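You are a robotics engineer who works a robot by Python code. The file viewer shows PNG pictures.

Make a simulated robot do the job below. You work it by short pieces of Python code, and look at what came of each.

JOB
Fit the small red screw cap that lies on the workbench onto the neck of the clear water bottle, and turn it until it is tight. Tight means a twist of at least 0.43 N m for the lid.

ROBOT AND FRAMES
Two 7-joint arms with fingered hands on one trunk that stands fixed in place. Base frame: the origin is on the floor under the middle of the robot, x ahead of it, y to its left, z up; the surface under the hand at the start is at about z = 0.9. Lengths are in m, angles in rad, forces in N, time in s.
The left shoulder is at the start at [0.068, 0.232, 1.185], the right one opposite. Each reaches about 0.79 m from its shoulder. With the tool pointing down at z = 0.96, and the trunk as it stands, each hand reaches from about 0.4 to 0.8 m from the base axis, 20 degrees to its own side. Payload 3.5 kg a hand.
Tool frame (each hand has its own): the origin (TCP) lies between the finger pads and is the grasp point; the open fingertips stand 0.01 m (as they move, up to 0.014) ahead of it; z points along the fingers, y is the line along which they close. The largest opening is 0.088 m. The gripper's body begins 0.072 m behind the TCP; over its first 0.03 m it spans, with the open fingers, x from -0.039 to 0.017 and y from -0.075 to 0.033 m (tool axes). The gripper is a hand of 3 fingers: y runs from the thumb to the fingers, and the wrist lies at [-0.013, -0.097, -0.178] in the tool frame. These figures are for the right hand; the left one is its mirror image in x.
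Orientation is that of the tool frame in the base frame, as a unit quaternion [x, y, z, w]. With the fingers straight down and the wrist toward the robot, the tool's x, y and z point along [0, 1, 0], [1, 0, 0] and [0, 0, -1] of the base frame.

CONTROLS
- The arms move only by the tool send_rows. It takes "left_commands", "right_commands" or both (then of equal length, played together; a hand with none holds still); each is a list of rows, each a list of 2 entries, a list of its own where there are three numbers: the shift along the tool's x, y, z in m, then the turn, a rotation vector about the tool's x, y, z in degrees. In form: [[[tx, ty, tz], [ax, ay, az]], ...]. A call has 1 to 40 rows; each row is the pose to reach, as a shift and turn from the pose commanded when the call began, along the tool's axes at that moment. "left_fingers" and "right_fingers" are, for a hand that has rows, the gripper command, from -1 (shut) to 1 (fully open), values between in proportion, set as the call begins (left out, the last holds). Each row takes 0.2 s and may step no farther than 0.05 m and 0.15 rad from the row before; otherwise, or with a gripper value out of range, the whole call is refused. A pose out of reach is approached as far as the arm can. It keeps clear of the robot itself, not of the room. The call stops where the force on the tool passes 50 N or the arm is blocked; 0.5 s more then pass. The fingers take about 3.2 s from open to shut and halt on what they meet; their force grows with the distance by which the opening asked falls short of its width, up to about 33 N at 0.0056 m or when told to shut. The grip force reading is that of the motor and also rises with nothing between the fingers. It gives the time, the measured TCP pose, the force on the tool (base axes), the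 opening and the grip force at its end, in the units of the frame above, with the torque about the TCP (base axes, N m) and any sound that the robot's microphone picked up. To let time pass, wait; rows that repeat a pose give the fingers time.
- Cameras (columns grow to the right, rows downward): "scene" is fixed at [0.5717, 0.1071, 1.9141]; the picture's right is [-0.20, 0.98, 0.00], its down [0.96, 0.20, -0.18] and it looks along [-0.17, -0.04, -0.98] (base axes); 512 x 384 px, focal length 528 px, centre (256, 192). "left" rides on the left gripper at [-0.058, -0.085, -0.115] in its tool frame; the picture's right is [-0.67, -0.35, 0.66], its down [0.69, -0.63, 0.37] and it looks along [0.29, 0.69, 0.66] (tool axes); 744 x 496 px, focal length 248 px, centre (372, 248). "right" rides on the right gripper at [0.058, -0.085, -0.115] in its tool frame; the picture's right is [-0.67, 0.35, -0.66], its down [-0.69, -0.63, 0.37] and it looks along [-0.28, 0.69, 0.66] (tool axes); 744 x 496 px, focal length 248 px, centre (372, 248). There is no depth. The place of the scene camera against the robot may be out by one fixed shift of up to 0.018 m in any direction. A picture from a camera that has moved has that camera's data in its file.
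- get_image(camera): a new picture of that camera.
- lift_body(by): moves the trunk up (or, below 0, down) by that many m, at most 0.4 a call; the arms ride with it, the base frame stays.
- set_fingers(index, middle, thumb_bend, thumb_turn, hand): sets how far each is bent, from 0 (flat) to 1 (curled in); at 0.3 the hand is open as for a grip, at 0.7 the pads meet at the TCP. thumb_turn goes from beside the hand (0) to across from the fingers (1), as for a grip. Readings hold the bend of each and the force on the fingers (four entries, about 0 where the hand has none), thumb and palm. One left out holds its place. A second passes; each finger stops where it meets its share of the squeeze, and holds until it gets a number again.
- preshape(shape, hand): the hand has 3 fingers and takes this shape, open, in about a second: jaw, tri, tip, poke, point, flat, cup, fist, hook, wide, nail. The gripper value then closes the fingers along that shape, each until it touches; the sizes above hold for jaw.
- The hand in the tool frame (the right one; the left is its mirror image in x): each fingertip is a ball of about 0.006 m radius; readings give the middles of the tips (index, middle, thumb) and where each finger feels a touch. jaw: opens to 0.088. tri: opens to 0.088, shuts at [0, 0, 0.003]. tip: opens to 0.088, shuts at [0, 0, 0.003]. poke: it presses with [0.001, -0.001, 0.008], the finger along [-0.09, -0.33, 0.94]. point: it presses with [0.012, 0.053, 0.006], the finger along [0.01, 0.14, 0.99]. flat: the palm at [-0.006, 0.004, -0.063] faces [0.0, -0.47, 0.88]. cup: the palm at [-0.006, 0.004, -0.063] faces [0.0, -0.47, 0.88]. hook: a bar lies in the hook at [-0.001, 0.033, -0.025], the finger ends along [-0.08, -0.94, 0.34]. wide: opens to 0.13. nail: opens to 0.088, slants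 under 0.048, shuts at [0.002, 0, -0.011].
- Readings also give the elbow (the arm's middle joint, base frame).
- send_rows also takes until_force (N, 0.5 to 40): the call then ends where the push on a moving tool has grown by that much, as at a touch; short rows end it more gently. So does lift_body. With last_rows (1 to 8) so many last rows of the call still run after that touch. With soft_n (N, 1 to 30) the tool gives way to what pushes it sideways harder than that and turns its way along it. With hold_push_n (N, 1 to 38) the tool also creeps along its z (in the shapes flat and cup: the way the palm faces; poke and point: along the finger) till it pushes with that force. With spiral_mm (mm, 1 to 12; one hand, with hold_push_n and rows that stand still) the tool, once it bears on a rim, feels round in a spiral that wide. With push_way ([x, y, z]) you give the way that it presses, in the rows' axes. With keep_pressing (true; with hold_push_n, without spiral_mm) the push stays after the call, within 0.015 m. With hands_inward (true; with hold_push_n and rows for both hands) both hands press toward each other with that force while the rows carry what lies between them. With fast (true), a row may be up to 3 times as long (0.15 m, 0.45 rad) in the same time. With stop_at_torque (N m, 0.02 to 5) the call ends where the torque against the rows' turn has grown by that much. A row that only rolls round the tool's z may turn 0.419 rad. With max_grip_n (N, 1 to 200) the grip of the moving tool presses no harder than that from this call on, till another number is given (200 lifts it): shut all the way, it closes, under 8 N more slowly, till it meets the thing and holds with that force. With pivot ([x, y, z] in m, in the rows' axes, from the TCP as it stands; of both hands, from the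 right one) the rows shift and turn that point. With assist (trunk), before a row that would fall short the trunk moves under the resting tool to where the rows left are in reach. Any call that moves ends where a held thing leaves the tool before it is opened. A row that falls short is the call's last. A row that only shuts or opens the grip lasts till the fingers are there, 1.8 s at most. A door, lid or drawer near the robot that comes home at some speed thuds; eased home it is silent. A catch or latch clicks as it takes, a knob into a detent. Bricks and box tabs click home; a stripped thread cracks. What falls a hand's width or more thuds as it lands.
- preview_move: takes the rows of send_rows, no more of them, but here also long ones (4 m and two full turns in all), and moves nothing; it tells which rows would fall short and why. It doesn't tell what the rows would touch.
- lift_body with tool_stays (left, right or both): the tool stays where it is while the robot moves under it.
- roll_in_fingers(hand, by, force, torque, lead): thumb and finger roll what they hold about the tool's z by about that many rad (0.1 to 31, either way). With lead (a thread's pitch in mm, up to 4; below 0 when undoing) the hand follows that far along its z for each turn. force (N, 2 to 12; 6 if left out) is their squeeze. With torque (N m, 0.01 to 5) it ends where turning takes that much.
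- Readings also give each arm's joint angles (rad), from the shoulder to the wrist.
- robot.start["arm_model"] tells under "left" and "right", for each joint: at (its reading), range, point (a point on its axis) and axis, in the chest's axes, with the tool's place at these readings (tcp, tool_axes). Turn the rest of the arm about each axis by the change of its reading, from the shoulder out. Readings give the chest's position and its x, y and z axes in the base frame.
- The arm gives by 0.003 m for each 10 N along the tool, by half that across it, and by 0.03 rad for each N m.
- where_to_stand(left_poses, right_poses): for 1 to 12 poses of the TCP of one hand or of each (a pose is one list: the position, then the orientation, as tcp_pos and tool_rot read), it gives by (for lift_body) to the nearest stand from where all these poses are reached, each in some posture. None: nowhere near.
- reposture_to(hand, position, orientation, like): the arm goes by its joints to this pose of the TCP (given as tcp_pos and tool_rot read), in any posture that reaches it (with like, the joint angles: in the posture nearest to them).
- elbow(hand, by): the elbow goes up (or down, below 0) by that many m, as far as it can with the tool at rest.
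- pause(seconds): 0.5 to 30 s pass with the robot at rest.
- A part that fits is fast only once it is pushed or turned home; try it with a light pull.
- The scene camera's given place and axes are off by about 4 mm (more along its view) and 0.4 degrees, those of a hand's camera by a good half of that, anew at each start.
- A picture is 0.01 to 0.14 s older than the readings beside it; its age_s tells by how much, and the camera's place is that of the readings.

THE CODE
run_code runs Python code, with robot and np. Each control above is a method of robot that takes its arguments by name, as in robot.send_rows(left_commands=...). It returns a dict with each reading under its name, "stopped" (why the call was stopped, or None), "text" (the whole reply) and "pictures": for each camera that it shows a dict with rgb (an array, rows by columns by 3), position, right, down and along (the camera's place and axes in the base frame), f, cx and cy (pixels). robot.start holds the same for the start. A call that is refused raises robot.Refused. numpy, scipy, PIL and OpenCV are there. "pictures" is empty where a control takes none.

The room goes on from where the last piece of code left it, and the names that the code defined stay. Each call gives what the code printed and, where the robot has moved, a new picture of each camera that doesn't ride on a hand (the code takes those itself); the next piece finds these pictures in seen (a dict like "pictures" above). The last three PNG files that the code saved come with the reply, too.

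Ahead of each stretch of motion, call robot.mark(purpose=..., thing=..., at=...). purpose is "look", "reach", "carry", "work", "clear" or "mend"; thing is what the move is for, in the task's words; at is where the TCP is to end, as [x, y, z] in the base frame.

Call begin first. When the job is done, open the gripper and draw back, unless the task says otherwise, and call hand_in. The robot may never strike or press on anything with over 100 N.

Request:
begin()

```text
The code runs in /workdir/runs/start0.
clock: 0.0
left_tcp_pos: [0.5034, 0.2896, 1.3235]
left_tool_rot: [0.707, 0.707, -0.001, 0.0]
left_force: [1.2, -0.5, 0.8]
left_ft_torque: [-0.03, 0.0, 0.02]
left_gripper_width: 0.0878
left_finger_force: 0.0
left_shape: jaw
left_bend: [0.3, 0.3, 0.3, 0.97]
left_finger forces: [0.0, 0.0, 0.0, 0.0, 0.0, 0.0]
left_fingertips: [[-0.0049, 0.0483, 0.0019], [0.0089, 0.0501, 0.0028], [0.0008, -0.0496, 0.0008]]
left_joint angles: [1.939, 1.328, -0.902, 1.499, 2.311, -2.206, 1.407]
left_elbow: [0.241, 0.4446, 1.3123]
right_tcp_pos: [0.381, -0.1376, 1.3378]
right_tool_rot: [0.707, 0.708, -0.001, -0.002]
right_force: [-0.1, 0.5, 0.2]
right_ft_torque: [-0.04, 0.0, 0.01]
right_gripper_width: 0.0875
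right_finger_force: 0.1
right_shape: jaw
right_bend: [0.3, 0.3, 0.3, 0.97]
right_finger forces: [0.0, 0.0, 0.0, 0.0, 0.1, 0.1]
right_fingertips: [[0.0045, 0.0485, 0.002], [-0.0091, 0.0493, 0.0028], [0.0004, -0.0498, 0.0003]]
right_joint angles: [2.417, 1.239, -1.227, 1.855, -2.065, 2.187, -2.716]
right_elbow: [0.2145, -0.4023, 1.3921]
trunk travel left (down, up): [-0.241, 0.213]
chest position: [0.0105, 0.0005, 1.1639]
chest axes: [[0.9923, -0.0001, -0.1238], [0.0, 1.0, -0.0004], [0.1238, 0.0004, 0.9923]]
at 0 s; pictures: scene
```

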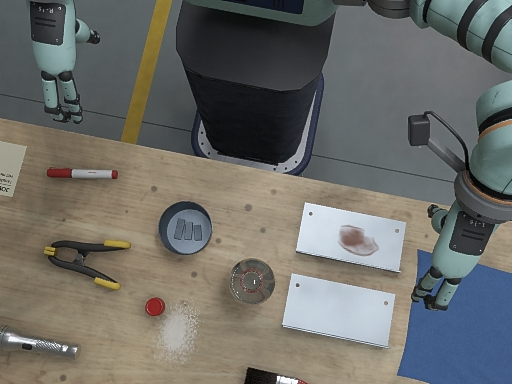

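```python
from PIL import Image
import json
print(robot.start.keys())
print(robot.start['arm_model'])
p=robot.start['pictures']['scene']
print({k:v for k,v in p.items() if k!='rgb'})
im=Image.fromarray(p['rgb'])
im.resize((1536,1152),Image.LANCZOS).save('scene.png')
for c in ['left','right']:
    r=robot.get_image(camera=c)
    q=r['pictures'][c]
    print({k:v for k,v in q.items() if k!='rgb'})
    Image.fromarray(q['rgb']).resize((1488,992),Image.LANCZOS).save(c+'.png')
    globals()['pic0_'+c]=q
```

```text
dict_keys(['stopped', 'text', 'clock', 'left_tcp_pos', 'left_tool_rot', 'left_force', 'left_ft_torque', 'left_gripper_width', 'left_finger_force', 'left_shape', 'left_bend', 'left_finger forces', 'left_fingertips', 'left_joint angles', 'left_elbow', 'right_tcp_pos', 'right_tool_rot', 'right_force', 'right_ft_torque', 'right_gripper_width', 'right_finger_force', 'right_shape', 'right_bend', 'right_finger forces', 'right_fingertips', 'right_joint angles', 'right_elbow', 'trunk travel left (down, up)', 'chest position', 'chest axes', 'pictures', 'arm_model'])
{'left': {'at': [1.93993, 1.3282, -0.90216, 1.49959, 2.31151, -2.2061, 1.40604], 'range': [[-1.15192, 2.96706], [-0.40143, 2.56563], [-2.56563, 2.56563], [0.03491, 2.51327], [-2.86234, 2.86234], [-2.86234, 2.86234], [-3.00197, 3.00197]], 'point': [[0.0368, 0.1725, 0.001], [0.0553, 0.2319, 0.027], [0.0987, 0.3008, 0.066], [0.2115, 0.4434, 0.1764], [0.2643, 0.4142, 0.251], [0.3487, 0.3026, 0.386], [0.3871, 0.3026, 0.3465]], 'axis': [[0.0008, -0.9552, -0.2959], [-0.3631, -0.276, 0.8899], [-0.4804, -0.7629, -0.4327], [0.7798, -0.1458, -0.6088], [-0.4345, 0.5739, -0.6941], [-0.961, -0.1427, -0.237], [-0.6972, -0.0004, 0.7169]], 'slides': [False, False, False, False, False, False, False], 'tcp': [0.4672, 0.29, 0.2217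], 'tool_axes': [[-0.0007, 1.0, -0.0002], [0.9921, 0.0007, 0.1254], [0.1254, -0.0001, -0.9921]]}, 'right': {'at': [2.41676, 1.23988, -1.22732, 1.85528, -2.06542, 2.18725, -2.7166], 'range': [[-1.15192, 2.96706], [-0.40143, 2.56563], [-2.56563, 2.56563], [0.03491, 2.51327], [-2.86234, 2.86234], [-2.86234, 2.86234], [-3.00197, 3.00197]], 'point': [[0.0368, -0.1735, 0.0008], [0.0499, -0.2306, 0.0341], [0.0851, -0.2885, 0.0939], [0.1744, -0.4016, 0.2504], [0.1992, -0.3296, 0.3087], [0.2247, -0.152, 0.3835], [0.263, -0.1519, 0.344]], 'axis': [[-0.0007, -0.9555, 0.2951], [0.7503, -0.1956, -0.6315], [0.3894, -0.6412, 0.6613], [-0.8864, -0.0657, 0.4582], [0.131, 0.9138, 0.3845], [0.0915, 0.7896, -0.6068], [0.6966, 0.0014, -0.7175]], 'slides': [False, False, False, False, False, False, False], 'tcp': [0.3429, -0.139, 0.2191], 'tool_axes': [[-0.0009, 1.0, 0.001], [0.9922, 0.0008, 0.1245], [0.1245, 0.0011, -0.9922]]}}
{'position': array([0.5717, 0.1071, 1.9141]), 'right': array([-0.2018,  0.9794,  0.    ]), 'down': array([ 0.9639,  0.1986, -0.1774]), 'along': array([-0.1738, -0.0358, -0.9841]), 'f': 527.5, 'cx': 256.0, 'cy': 192.0, 'age_s': 0.05}
{'position': array([0.4194, 0.2325, 1.4391]), 'right': array([-0.3496, -0.6701, -0.6548]), 'down': array([-0.6304,  0.6852, -0.3647]), 'along': array([ 0.6931,  0.2853, -0.6621]), 'f': 248.2, 'cx': 372.0, 'cy': 248.0, 'age_s': 0.03}
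{'position': array([ 0.2962, -0.0799,  1.4519]), 'right': array([ 0.3502, -0.6691,  0.6556]), 'down': array([-0.629 , -0.6865, -0.3647]), 'along': array([ 0.694 , -0.2847, -0.6613]), 'f': 248.2, 'cx': 372.0, 'cy': 248.0, 'age_s': 0.036}
at 0 s; pictures: scene.png, left.png, right.png
```

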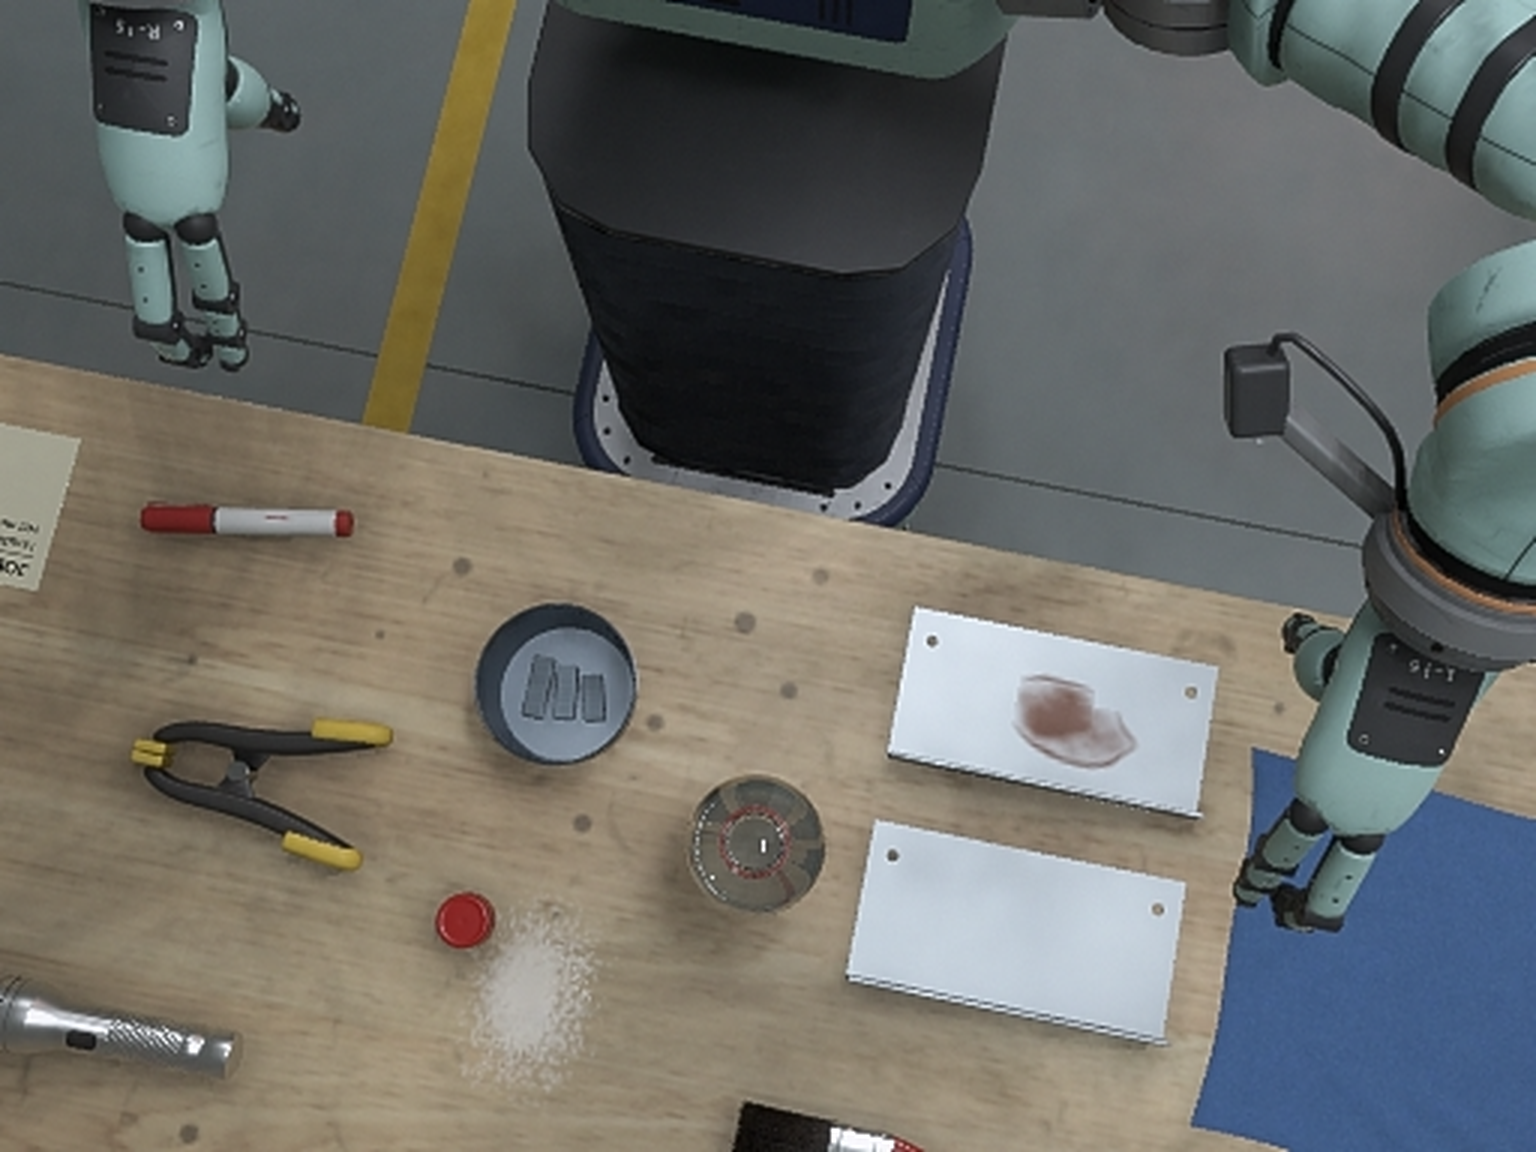

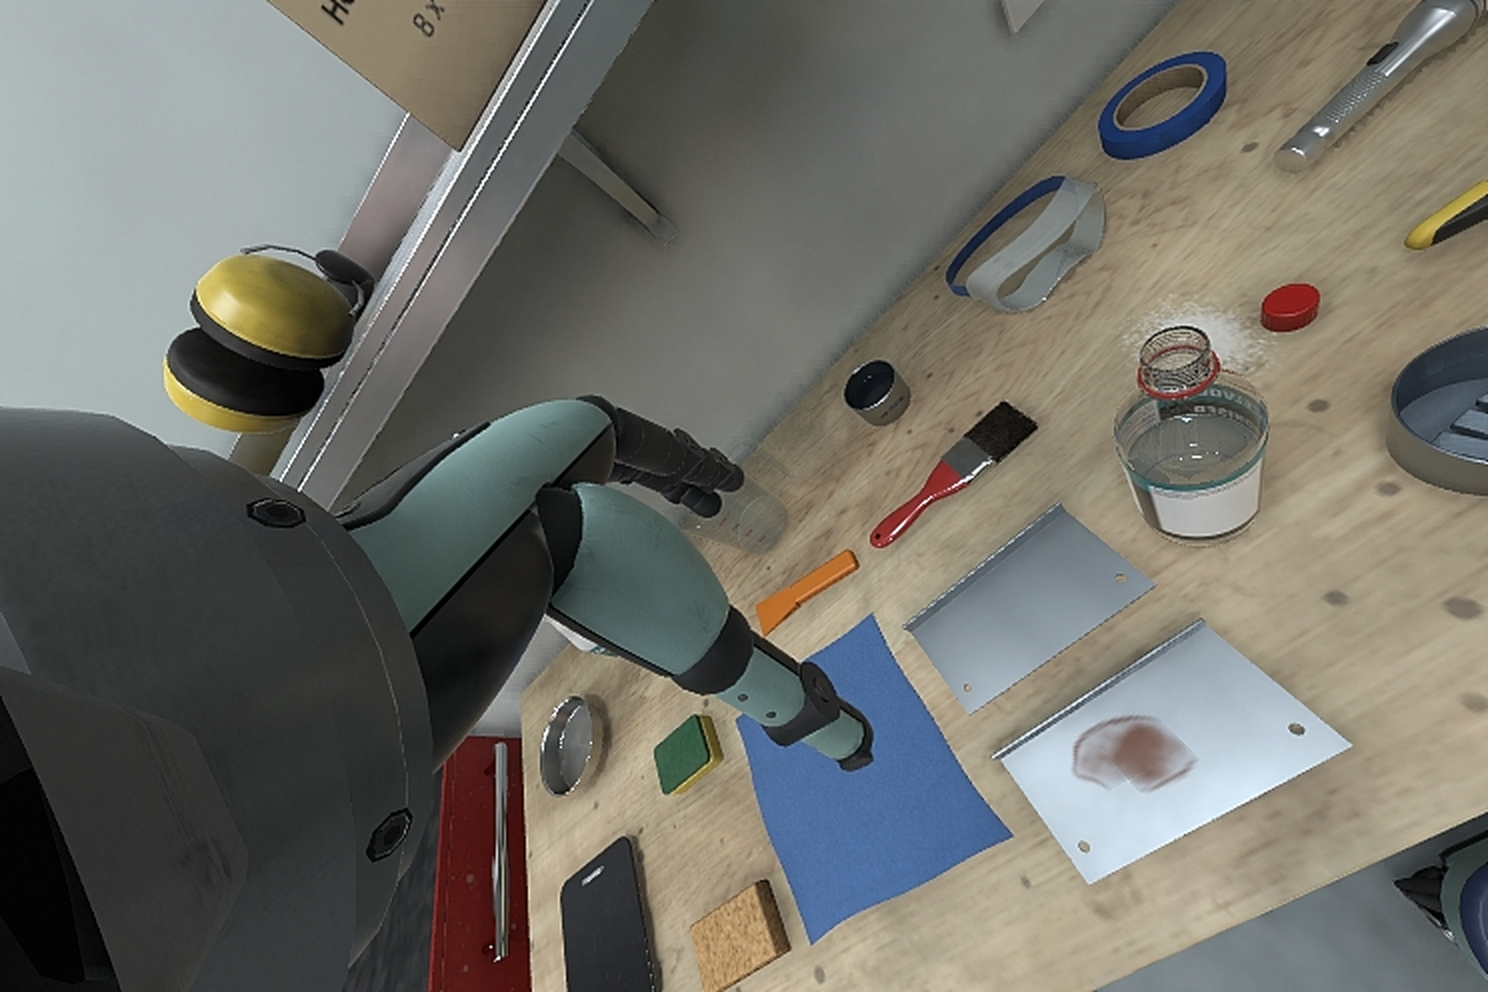

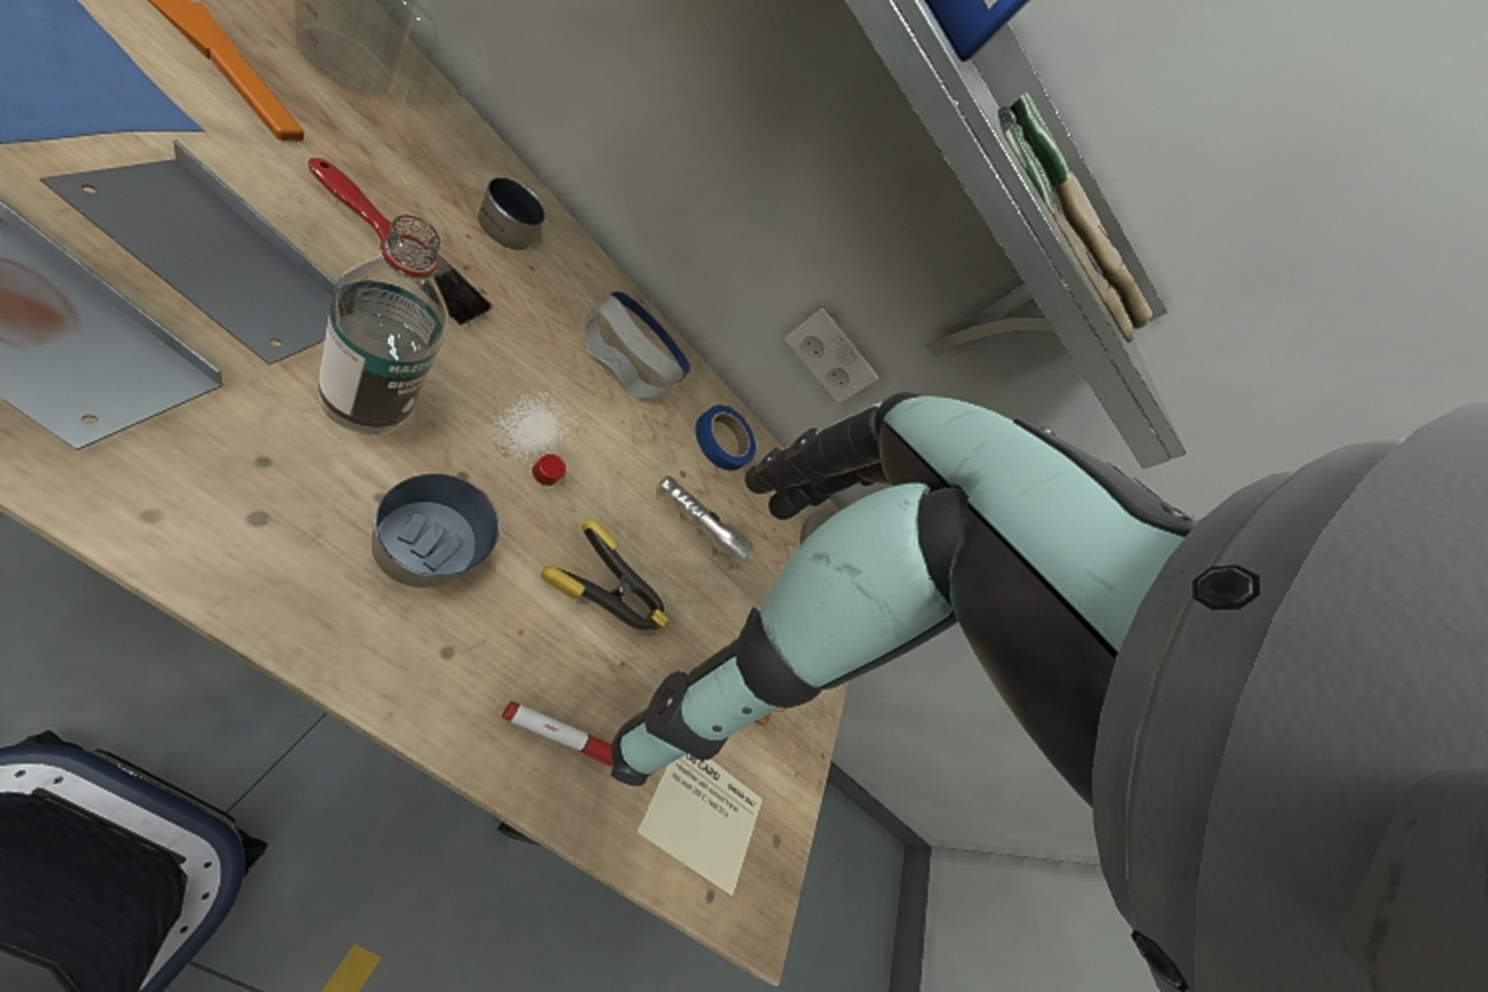

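```python
from PIL import ImageDraw
from scipy.spatial.transform import Rotation as R
pic0_scene=p
def ray(q,u,v):
    d=np.array(q['along'])+np.array(q['right'])*(u-q['cx'])/q['f']+np.array(q['down'])*(v-q['cy'])/q['f']
    return np.array(q['position']),d/np.linalg.norm(d)
def proj(q,P):
    d=np.asarray(P)-q['position']
    z=d@q['along']
    return np.stack([q['cx']+q['f']*(d@q['right'])/z,q['cy']+q['f']*(d@q['down'])/z],-1)
def tri(obs):
    A=np.zeros((3,3));b=np.zeros(3)
    for q,u,v in obs:
        o,d=ray(q,u,v);M=np.eye(3)-np.outer(d,d);A+=M;b+=M@o
    P=np.linalg.solve(A,b)
    return P,[np.round(proj(q,P)-[u,v],1) for q,u,v in obs]
def onz(q,u,v,z):
    o,d=ray(q,u,v);return o+d*(z-o[2])/d[2]
def crop(q,x0,y0,x1,y1,s,grid=10,curves=[]):
    im=Image.fromarray(q['rgb']).crop((x0,y0,x1,y1)).resize(((x1-x0)*s,(y1-y0)*s),Image.BICUBIC)
    d=ImageDraw.Draw(im)
    if grid:
        for x in range((x0//grid+1)*grid,x1,grid):
            d.line([((x-x0)*s,0),((x-x0)*s,8)],fill='yellow');d.text(((x-x0)*s+2,8),str(x),fill='yellow')
        for y in range((y0//grid+1)*grid,y1,grid):
            d.line([(0,(y-y0)*s),(8,(y-y0)*s)],fill='yellow');d.text((10,(y-y0)*s-4),str(y),fill='yellow')
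    for P,col in curves:
        uv=(proj(q,np.atleast_2d(P))-[x0,y0])*s
        for u,v in uv: d.ellipse([u-1,v-1,u+1,v+1],fill=col)
    return im
def circ(c,r,n=48):
    t=np.linspace(0,2*np.pi,n,endpoint=False)
    return np.asarray(c)+r*np.stack([np.cos(t),np.sin(t),0*t],1)
crop(pic0_left,540,130,680,280,8).save('a.png')
crop(pic0_right,145,95,295,250,8).save('b.png')
crop(pic0_scene,135,245,290,330,8).save('c.png')
```

```text
at 0 s; pictures: a.png, b.png, c.png
```

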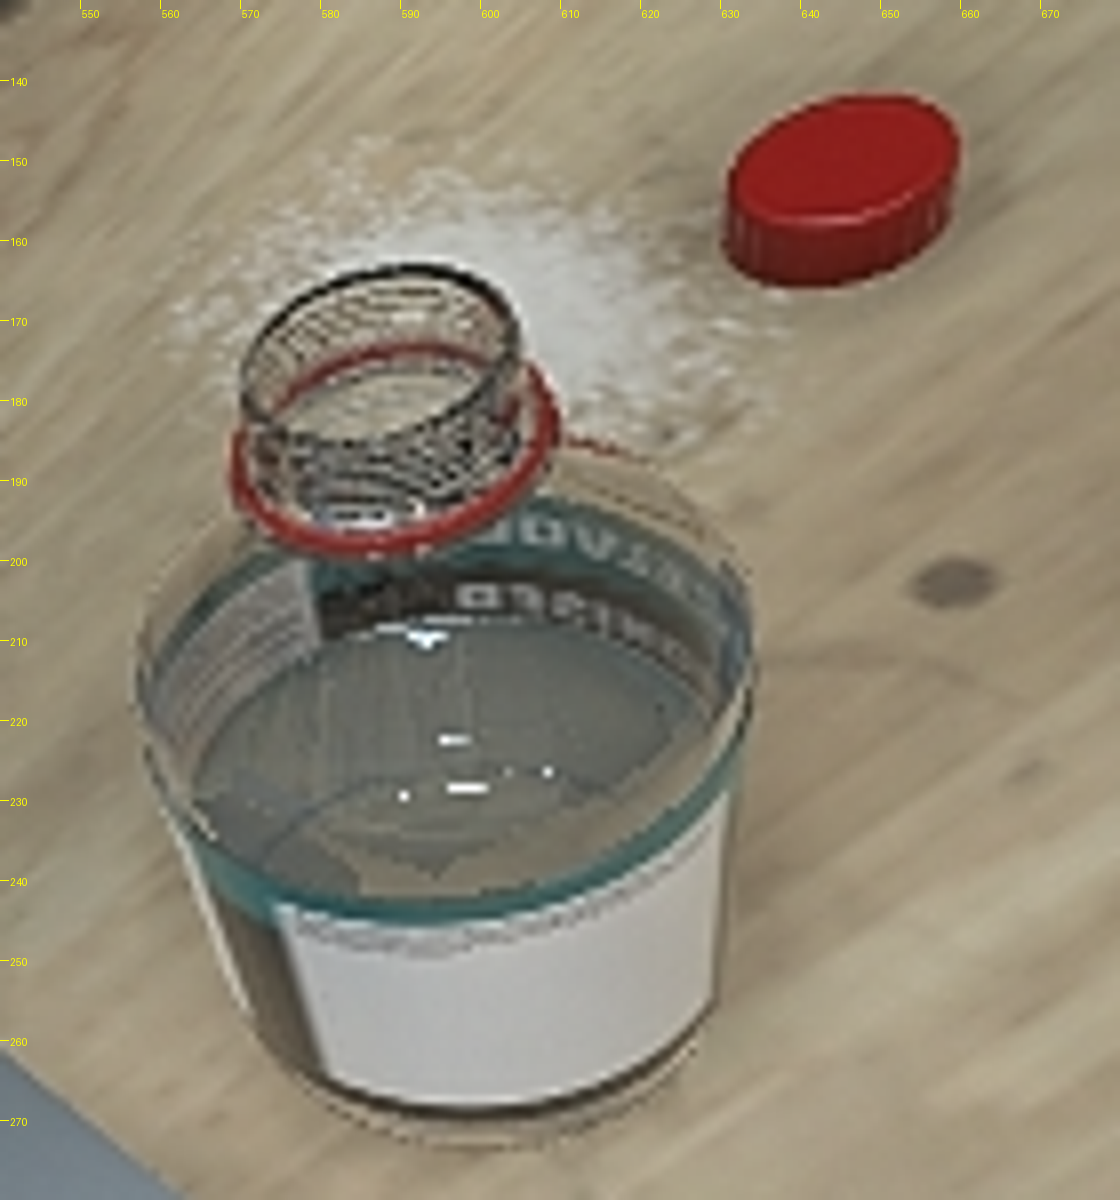

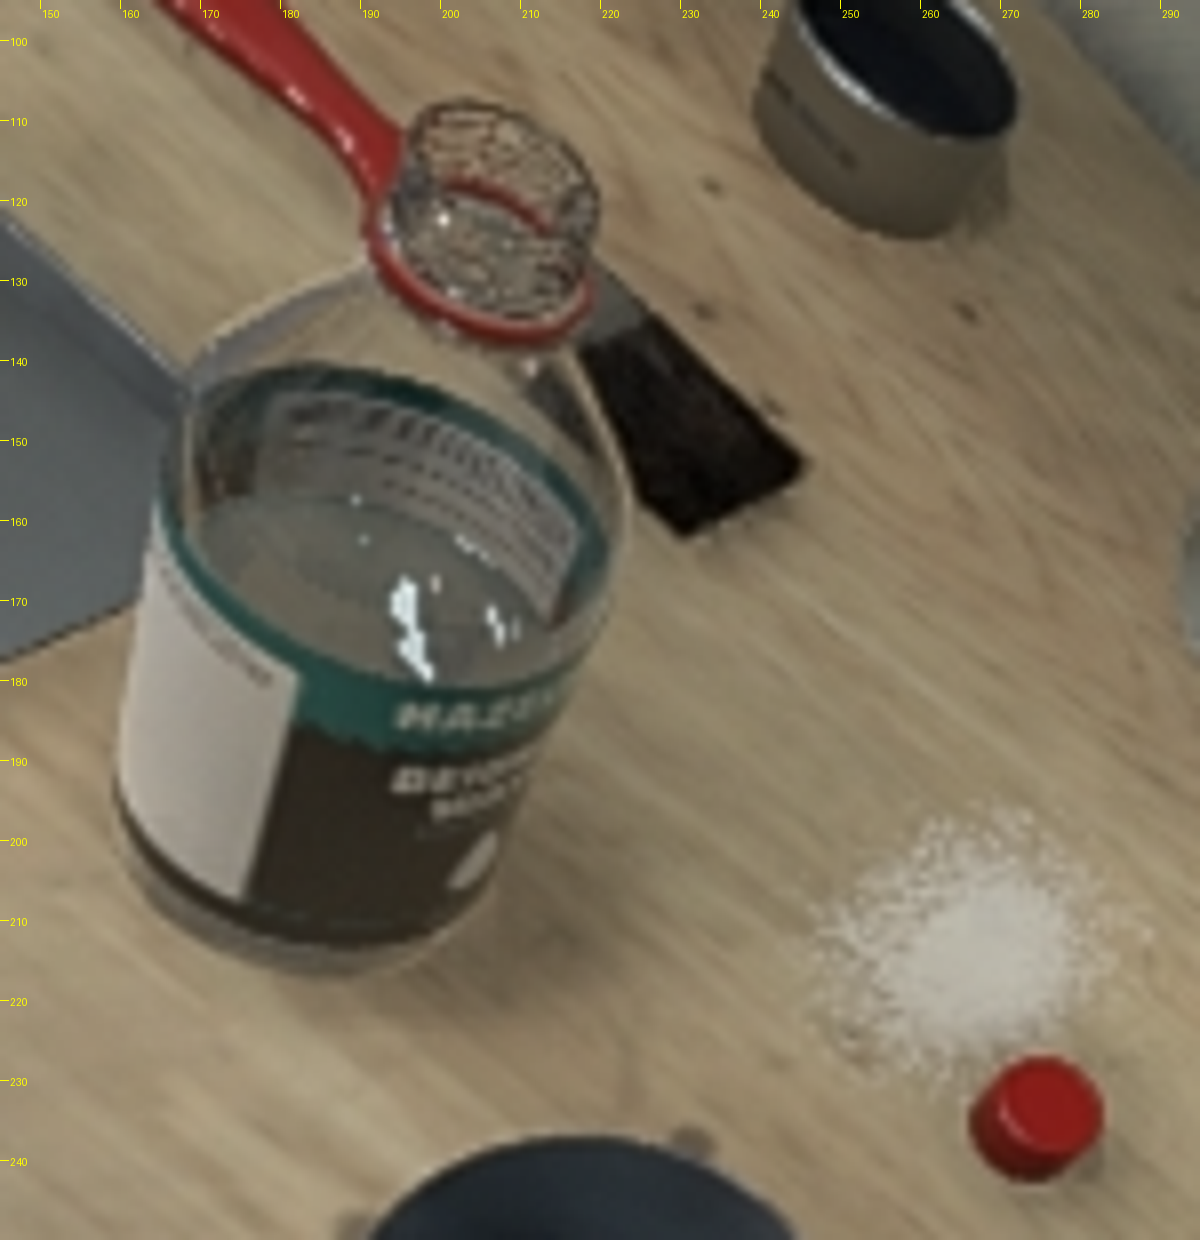

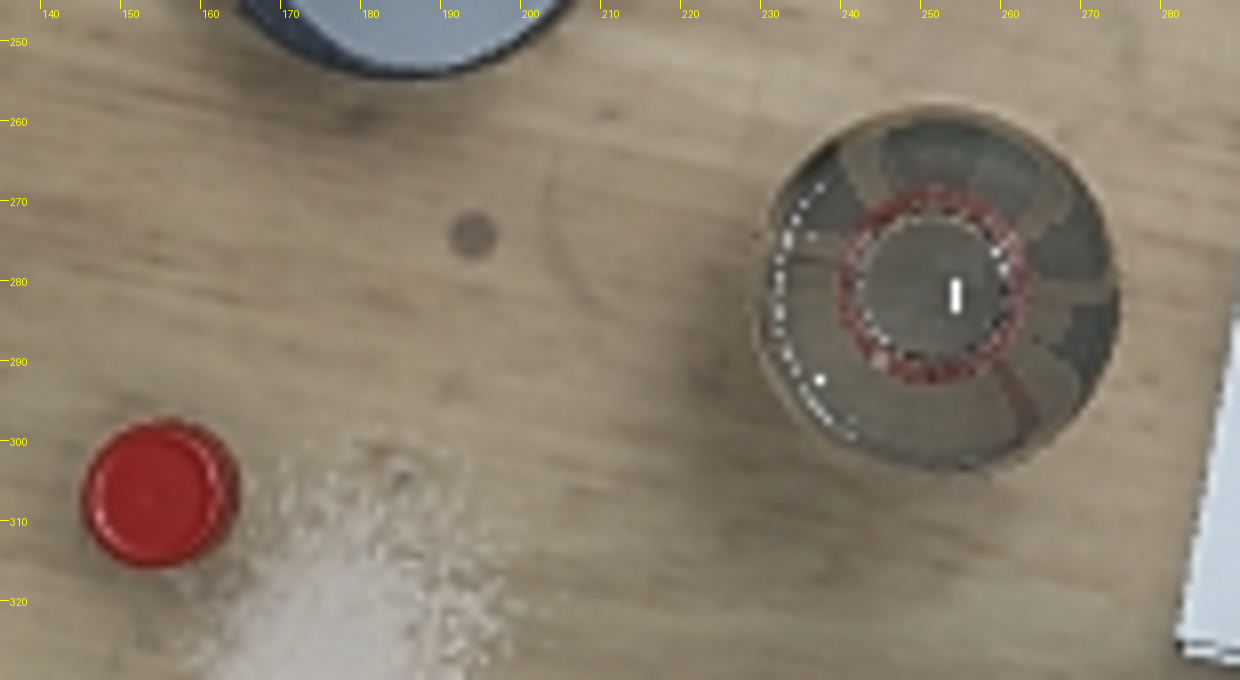

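```python
L,Rr,S=pic0_left,pic0_right,pic0_scene
def show(name,obs):
    print(name,'LR',*tri(obs[:2]), '| all',*tri(obs))
show('cap top',[(L,540+843/8,130+158/8),(Rr,145+1046/8,95+1107/8),(S,135+156/8,245+497/8)])
show('ring',[(L,540+396/8,130+447/8),(Rr,145+481/8,95+262/8),(S,135+934/8,245+285/8)])
show('neck top',[(L,540+381/8,130+355/8),(Rr,145+502/8,95+172/8),(S,135+934/8,245+285/8)])
show('label top',[(L,540+447/8,130+698/8),(Rr,145+388/8,95+525/8),(S,135+938/8,245+290/8)])
show('knot',[(L,540+955/8,130+583/8),(Rr,145+690/8,95+1146/8),(S,135+472/8,245+236/8)])
show('knot2',[(L,1462/2,607/2),(Rr,257/2,518/2),(S,745/3,622/3)])
show('knot3',[(L,1336/2,598/2),(Rr,263/2,461/2),(S,788/3,690/3)])
show('hole',[(L,1296/2,729/2),(Rr,89/2,419/2),(S,932/3,641/3)])
show('hole2',[(L,1120/2,578/2),(Rr,276/2,342/2),(S,893/3,855/3)])
```

```text
cap top LR [ 0.65260517 -0.0711145   0.91845008] [array([0.3, 0.6]), array([ 0.4, -0.2])] | all [ 0.64734659 -0.06874422  0.92522881] [array([2.7, 0.3]), array([-0.6, -0.7]), array([-0.8,  1.4])]
ring LR [0.57197615 0.09975806 1.1178879 ] [array([0.1, 0.2]), array([ 0.1, -0. ])] | all [0.56722159 0.09938759 1.12257468] [array([ 4.2, -0.3]), array([-1.7, -1.1]), array([-0.2,  2.4])]
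neck top LR [0.57162142 0.10008504 1.14083336] [array([0.4, 0.7]), array([ 0.6, -0.2])] | all [0.56720044 0.09969024 1.14489582] [array([4.5, 0. ]), array([-1.1, -1.2]), array([-0.2,  2.3])]
label top LR [0.56903413 0.09950204 1.04041318] [array([0.3, 0.6]), array([ 0.5, -0.1])] | all [0.56601708 0.09932418 1.04407739] [array([2.6, 0.5]), array([-0.5, -0.7]), array([-0.2,  1.4])]
knot LR [ 0.58031129 -0.01370985  0.89657082] [array([0.2, 0.3]), array([ 0.2, -0.1])] | all [ 0.57571094 -0.01256181  0.90377339] [array([3.3, 0.1]), array([-0.8, -0.5]), array([-0.4,  1.7])]
knot2 LR [0.43299186 0.06298461 0.89731399] [array([0.8, 1.1]), array([ 1. , -0.3])] | all [0.43004698 0.06269315 0.9038645 ] [array([5.8, 1.6]), array([-0.6, -0.4]), array([-0. ,  2.2])]
knot3 LR [0.47102814 0.09966435 0.89740199] [array([0.3, 0.5]), array([ 0.5, -0.1])] | all [0.46754376 0.09886078 0.90465186] [array([4.5, 0.9]), array([-1. , -0.3]), array([0.1, 2.2])]
hole LR [0.4212935  0.18503989 0.8985005 ] [array([0.5, 0.8]), array([ 1.1, -0.1])] | all [0.418341   0.18318294 0.90584251] [array([4.7, 1.9]), array([-1.2, -0.5]), array([0.1, 2.3])]
hole2 LR [0.56190134 0.18458273 0.89975191] [array([0.3, 0.6]), array([ 0.6, -0.1])] | all [0.55630905 0.18288267 0.9093263 ] [array([3.1, 0.9]), array([-1.3, -1.1]), array([-0.4,  2.2])]
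at 0 s; pictures: none, as the robot has not moved
```

```python
cur=[(circ([0.5716,0.100,1.141],0.0152),'cyan'),(circ([0.5718,0.0998,1.118],0.018),'lime'),(circ([0.5695,0.0995,1.040],0.0365,90),'magenta'),(circ([0.570,0.0995,0.898],0.0365,90),'yellow'),
(circ([0.6526,-0.0711,0.9185],0.0175),'cyan'),(circ([0.6526,-0.0711,0.898],0.0175),'lime')]
crop(pic0_left,540,130,680,280,8,curves=cur).save('a.png')
crop(pic0_right,145,95,295,250,8,curves=cur).save('b.png')
crop(pic0_scene,135,245,290,330,8,curves=cur).save('c.png')
```

```text
at 0 s; pictures: a.png, b.png, c.png
```

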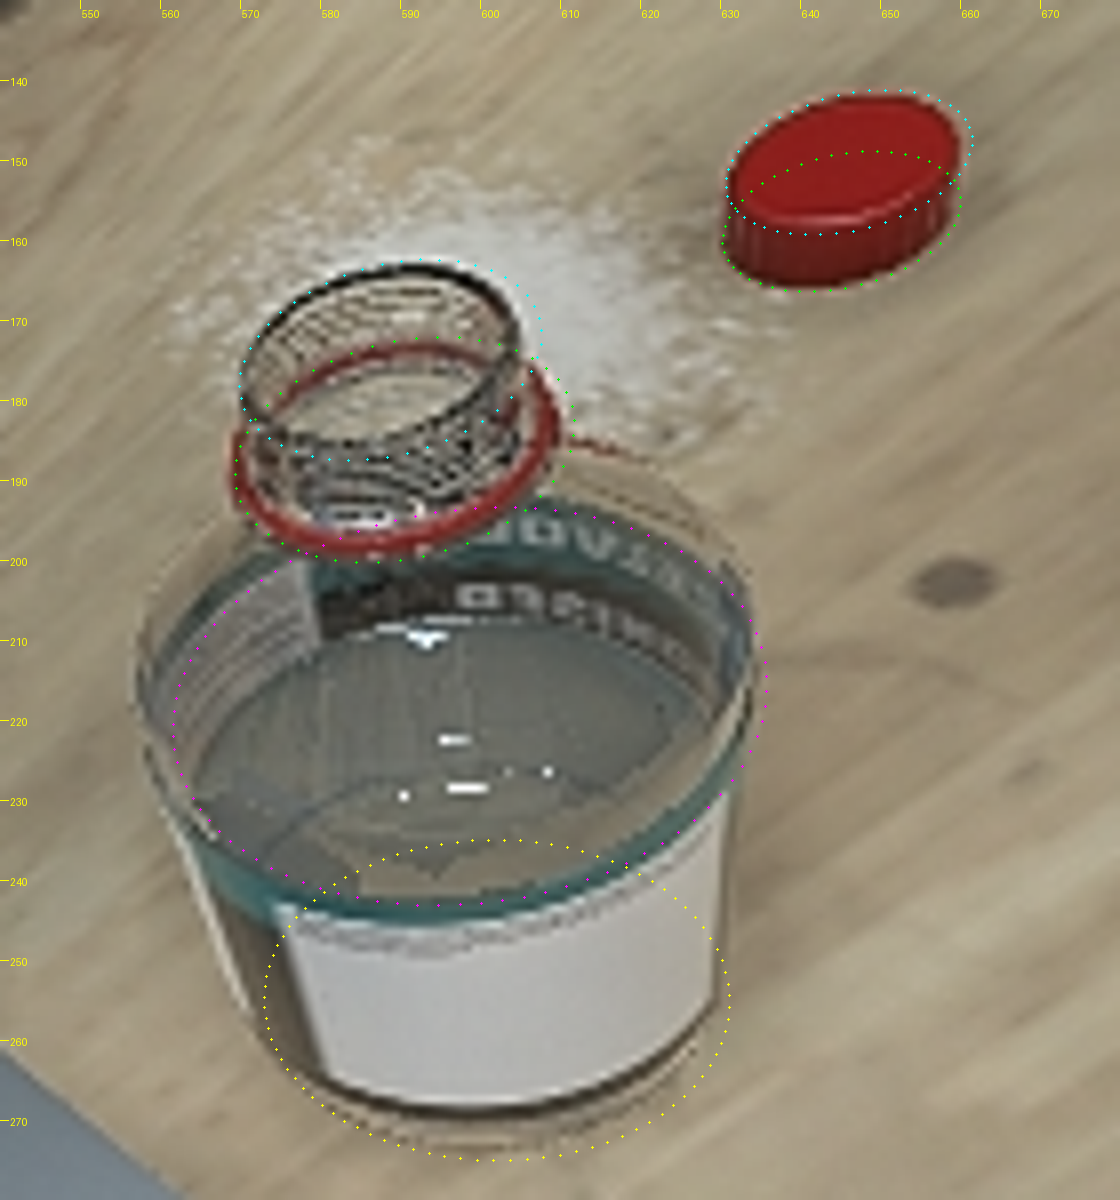

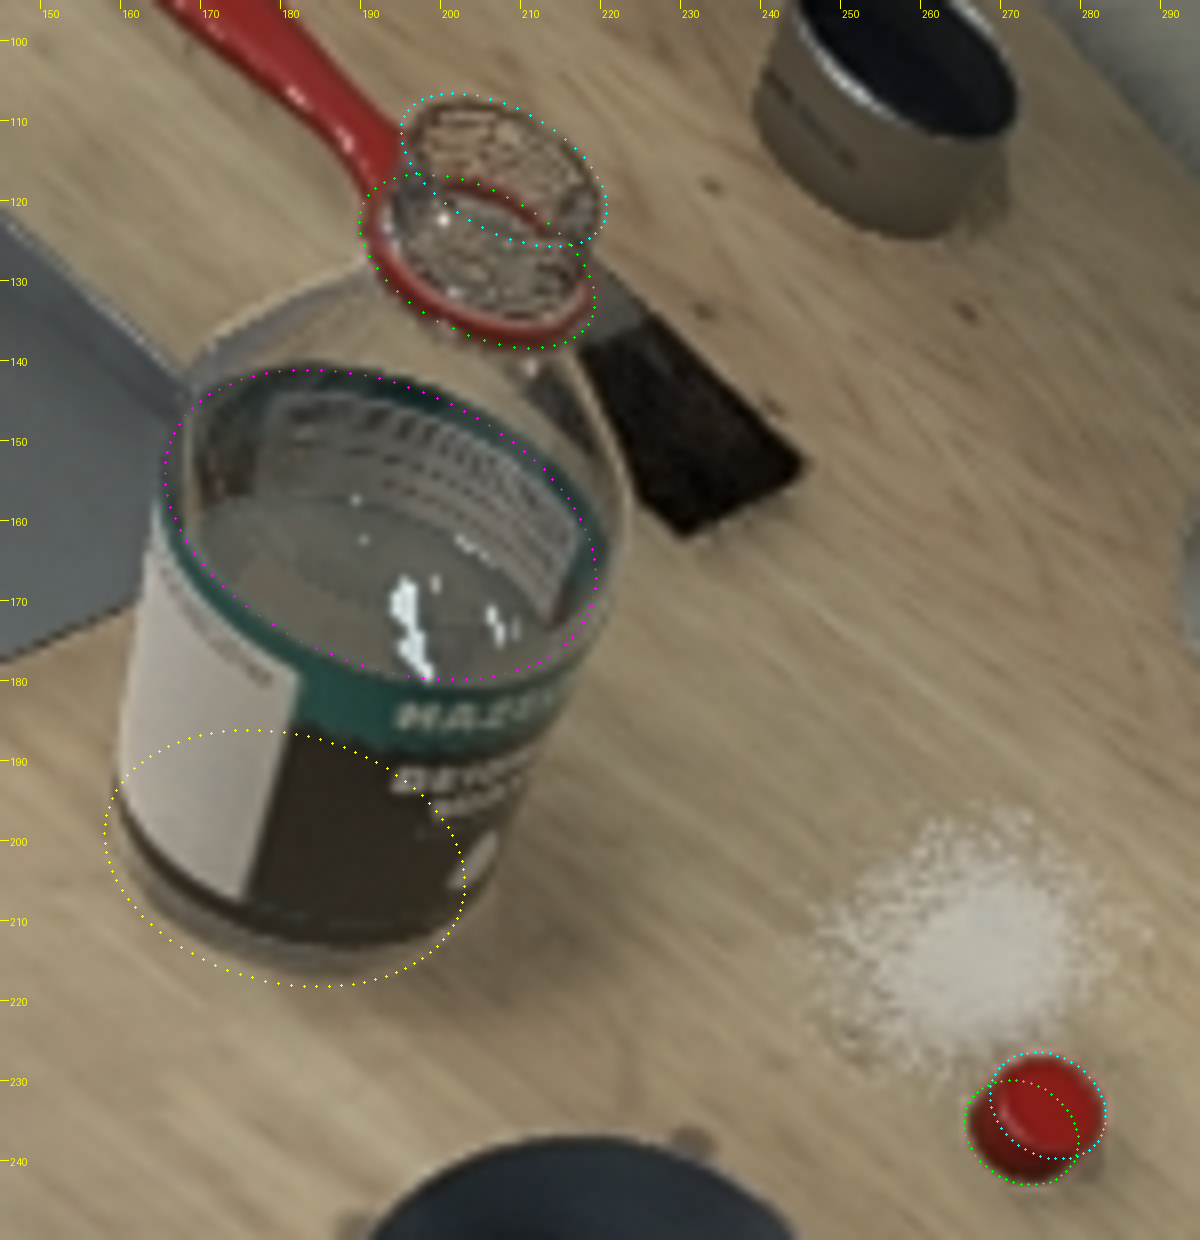

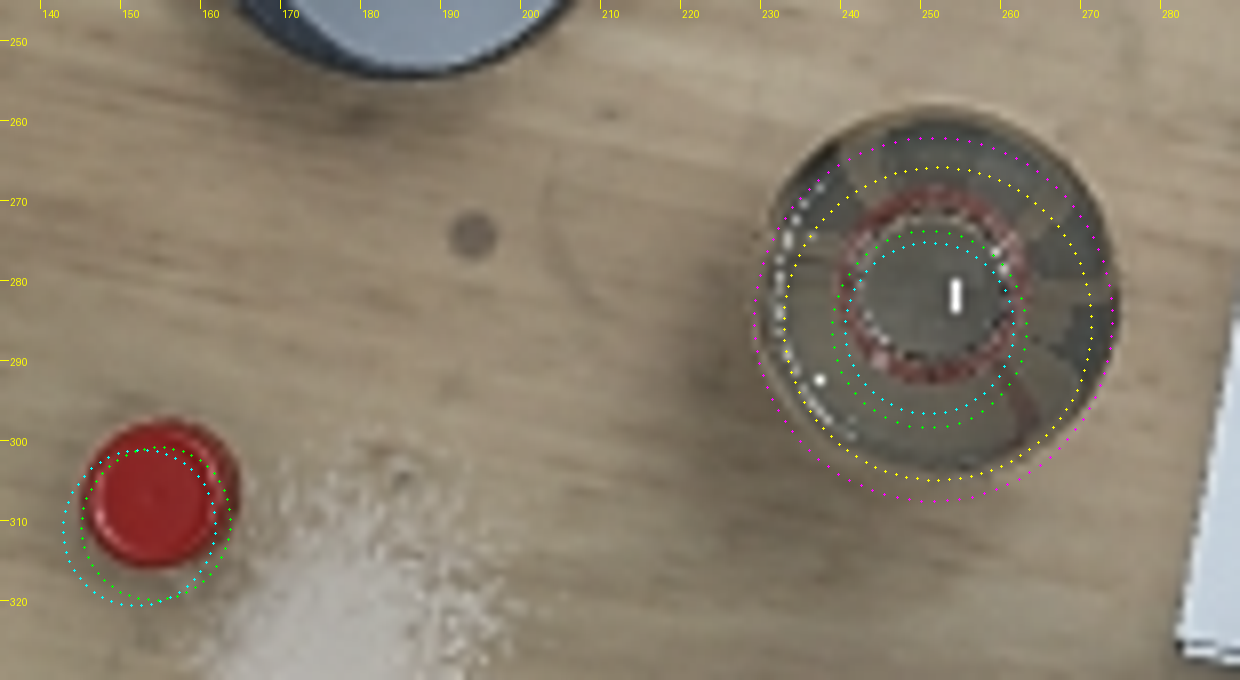

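```python
from scipy.spatial.transform import Slerp
st=robot.start
def Rdown(psi):
    a=np.radians(psi); y=np.array([np.cos(a),np.sin(a),0]); z=np.array([0,0,-1.]); x=np.cross(y,z)
    return R.from_matrix(np.stack([x,y,z],1))
def Rside(a,pitch=0):
    a=np.radians(a); z=np.array([np.cos(a),np.sin(a),0]); x=np.array([0,0,-1.]); y=np.cross(z,x)
    return R.from_matrix(np.stack([x,y,z],1))*R.from_rotvec([0,np.radians(pitch),0])
cmd={h:(np.array(st[h+'_tcp_pos']),R.from_quat(st[h+'_tool_rot'])) for h in ['left','right']}
def rows_of(h,poses):
    p0,r0=cmd[h]
    return [[[float(v) for v in r0.inv().apply(np.asarray(p)-p0)],[float(v) for v in (r0.inv()*r).as_rotvec(degrees=True)]] for p,r in poses]
B=np.array([0.5712,0.1000]); C=np.array([0.6520,-0.0710])
top=np.array([*B,1.14])
for seq in [list(range(0,211,15)),list(range(0,-181,-15))]:
    r=robot.preview_move(right_commands=rows_of('right',[(top,Rdown(s)) for s in seq]))
    print(seq); print(r['text'])
cp=np.array([*C,0.912])
seq=list(range(0,181,15))
r=robot.preview_move(right_commands=rows_of('right',[(cp,Rdown(s)) for s in seq])); print(r['text'])
for a in [-45,-60,-75,-90]:
    rr=Rside(a); z=rr.apply([0,0,1]); g=np.array([*B,1.01])+0.012*z
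    r=robot.preview_move(left_commands=rows_of('left',[(g-0.1*z,rr),(g,rr)])); print(a,r['text'])
print(r.keys())
```

```text
[0, 15, 30, 45, 60, 75, 90, 105, 120, 135, 150, 165, 180, 195, 210]
right hand would fall short: row 4, 5, 6, 7, 8, 9, 10, 11, 12, 13, 14, 15 (row 4: joint 7 at its end (1 is at the shoulder); short by 0.0 m and 0.087 rad; no clear posture reaches the last pose from here; with assist the robot looks for a place from which the rows are in reach)
right fingertips at the last pose, as now bent (base frame): [[0.53, 0.07, 1.14], [0.523, 0.082, 1.139], [0.614, 0.124, 1.141]]
[0, -15, -30, -45, -60, -75, -90, -105, -120, -135, -150, -165, -180]
right hand would fall short: row 4, 5, 6, 7, 8, 9, 10, 11, 12, 13 (row 4: the arm would meet the robot's body; short by 0.0 m and 0.227 rad; no clear posture reaches the last pose from here; with assist the robot looks for a place from which the rows are in reach)
right fingertips at the last pose, as now bent (base frame): [[0.521, 0.094, 1.14], [0.52, 0.108, 1.138], [0.62, 0.099, 1.141]]
right hand would fall short: row 4, 5, 6, 7, 8, 9, 10, 11, 12, 13 (row 4: joint 7 at its end (1 is at the shoulder); short by 0.0 m and 0.209 rad; no clear posture reaches the last pose from here; with assist the robot looks for a place from which the rows are in reach)
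right fingertips at the last pose, as now bent (base frame): [[0.603, -0.077, 0.912], [0.602, -0.063, 0.911], [0.702, -0.072, 0.913]]
-45 every row is in reach
left fingertips at the last pose, as now bent (base frame): [[0.616, 0.126, 1.017], [0.617, 0.126, 1.003], [0.545, 0.057, 1.012]]
-60 every row is in reach
left fingertips at the last pose, as now bent (base frame): [[0.621, 0.114, 1.017], [0.622, 0.113, 1.003], [0.534, 0.065, 1.012]]
-75 every row is in reach
left fingertips at the last pose, as now bent (base frame): [[0.622, 0.101, 1.017], [0.623, 0.1, 1.003], [0.526, 0.076, 1.012]]
-90 every row is in reach
left fingertips at the last pose, as now bent (base frame): [[0.62, 0.087, 1.017], [0.621, 0.086, 1.003], [0.521, 0.088, 1.012]]
dict_keys(['stopped', 'text', 'every row is in reach', 'left fingertips at the last pose, as now bent (base frame)', 'pictures'])
at 0 s; pictures: scene
```

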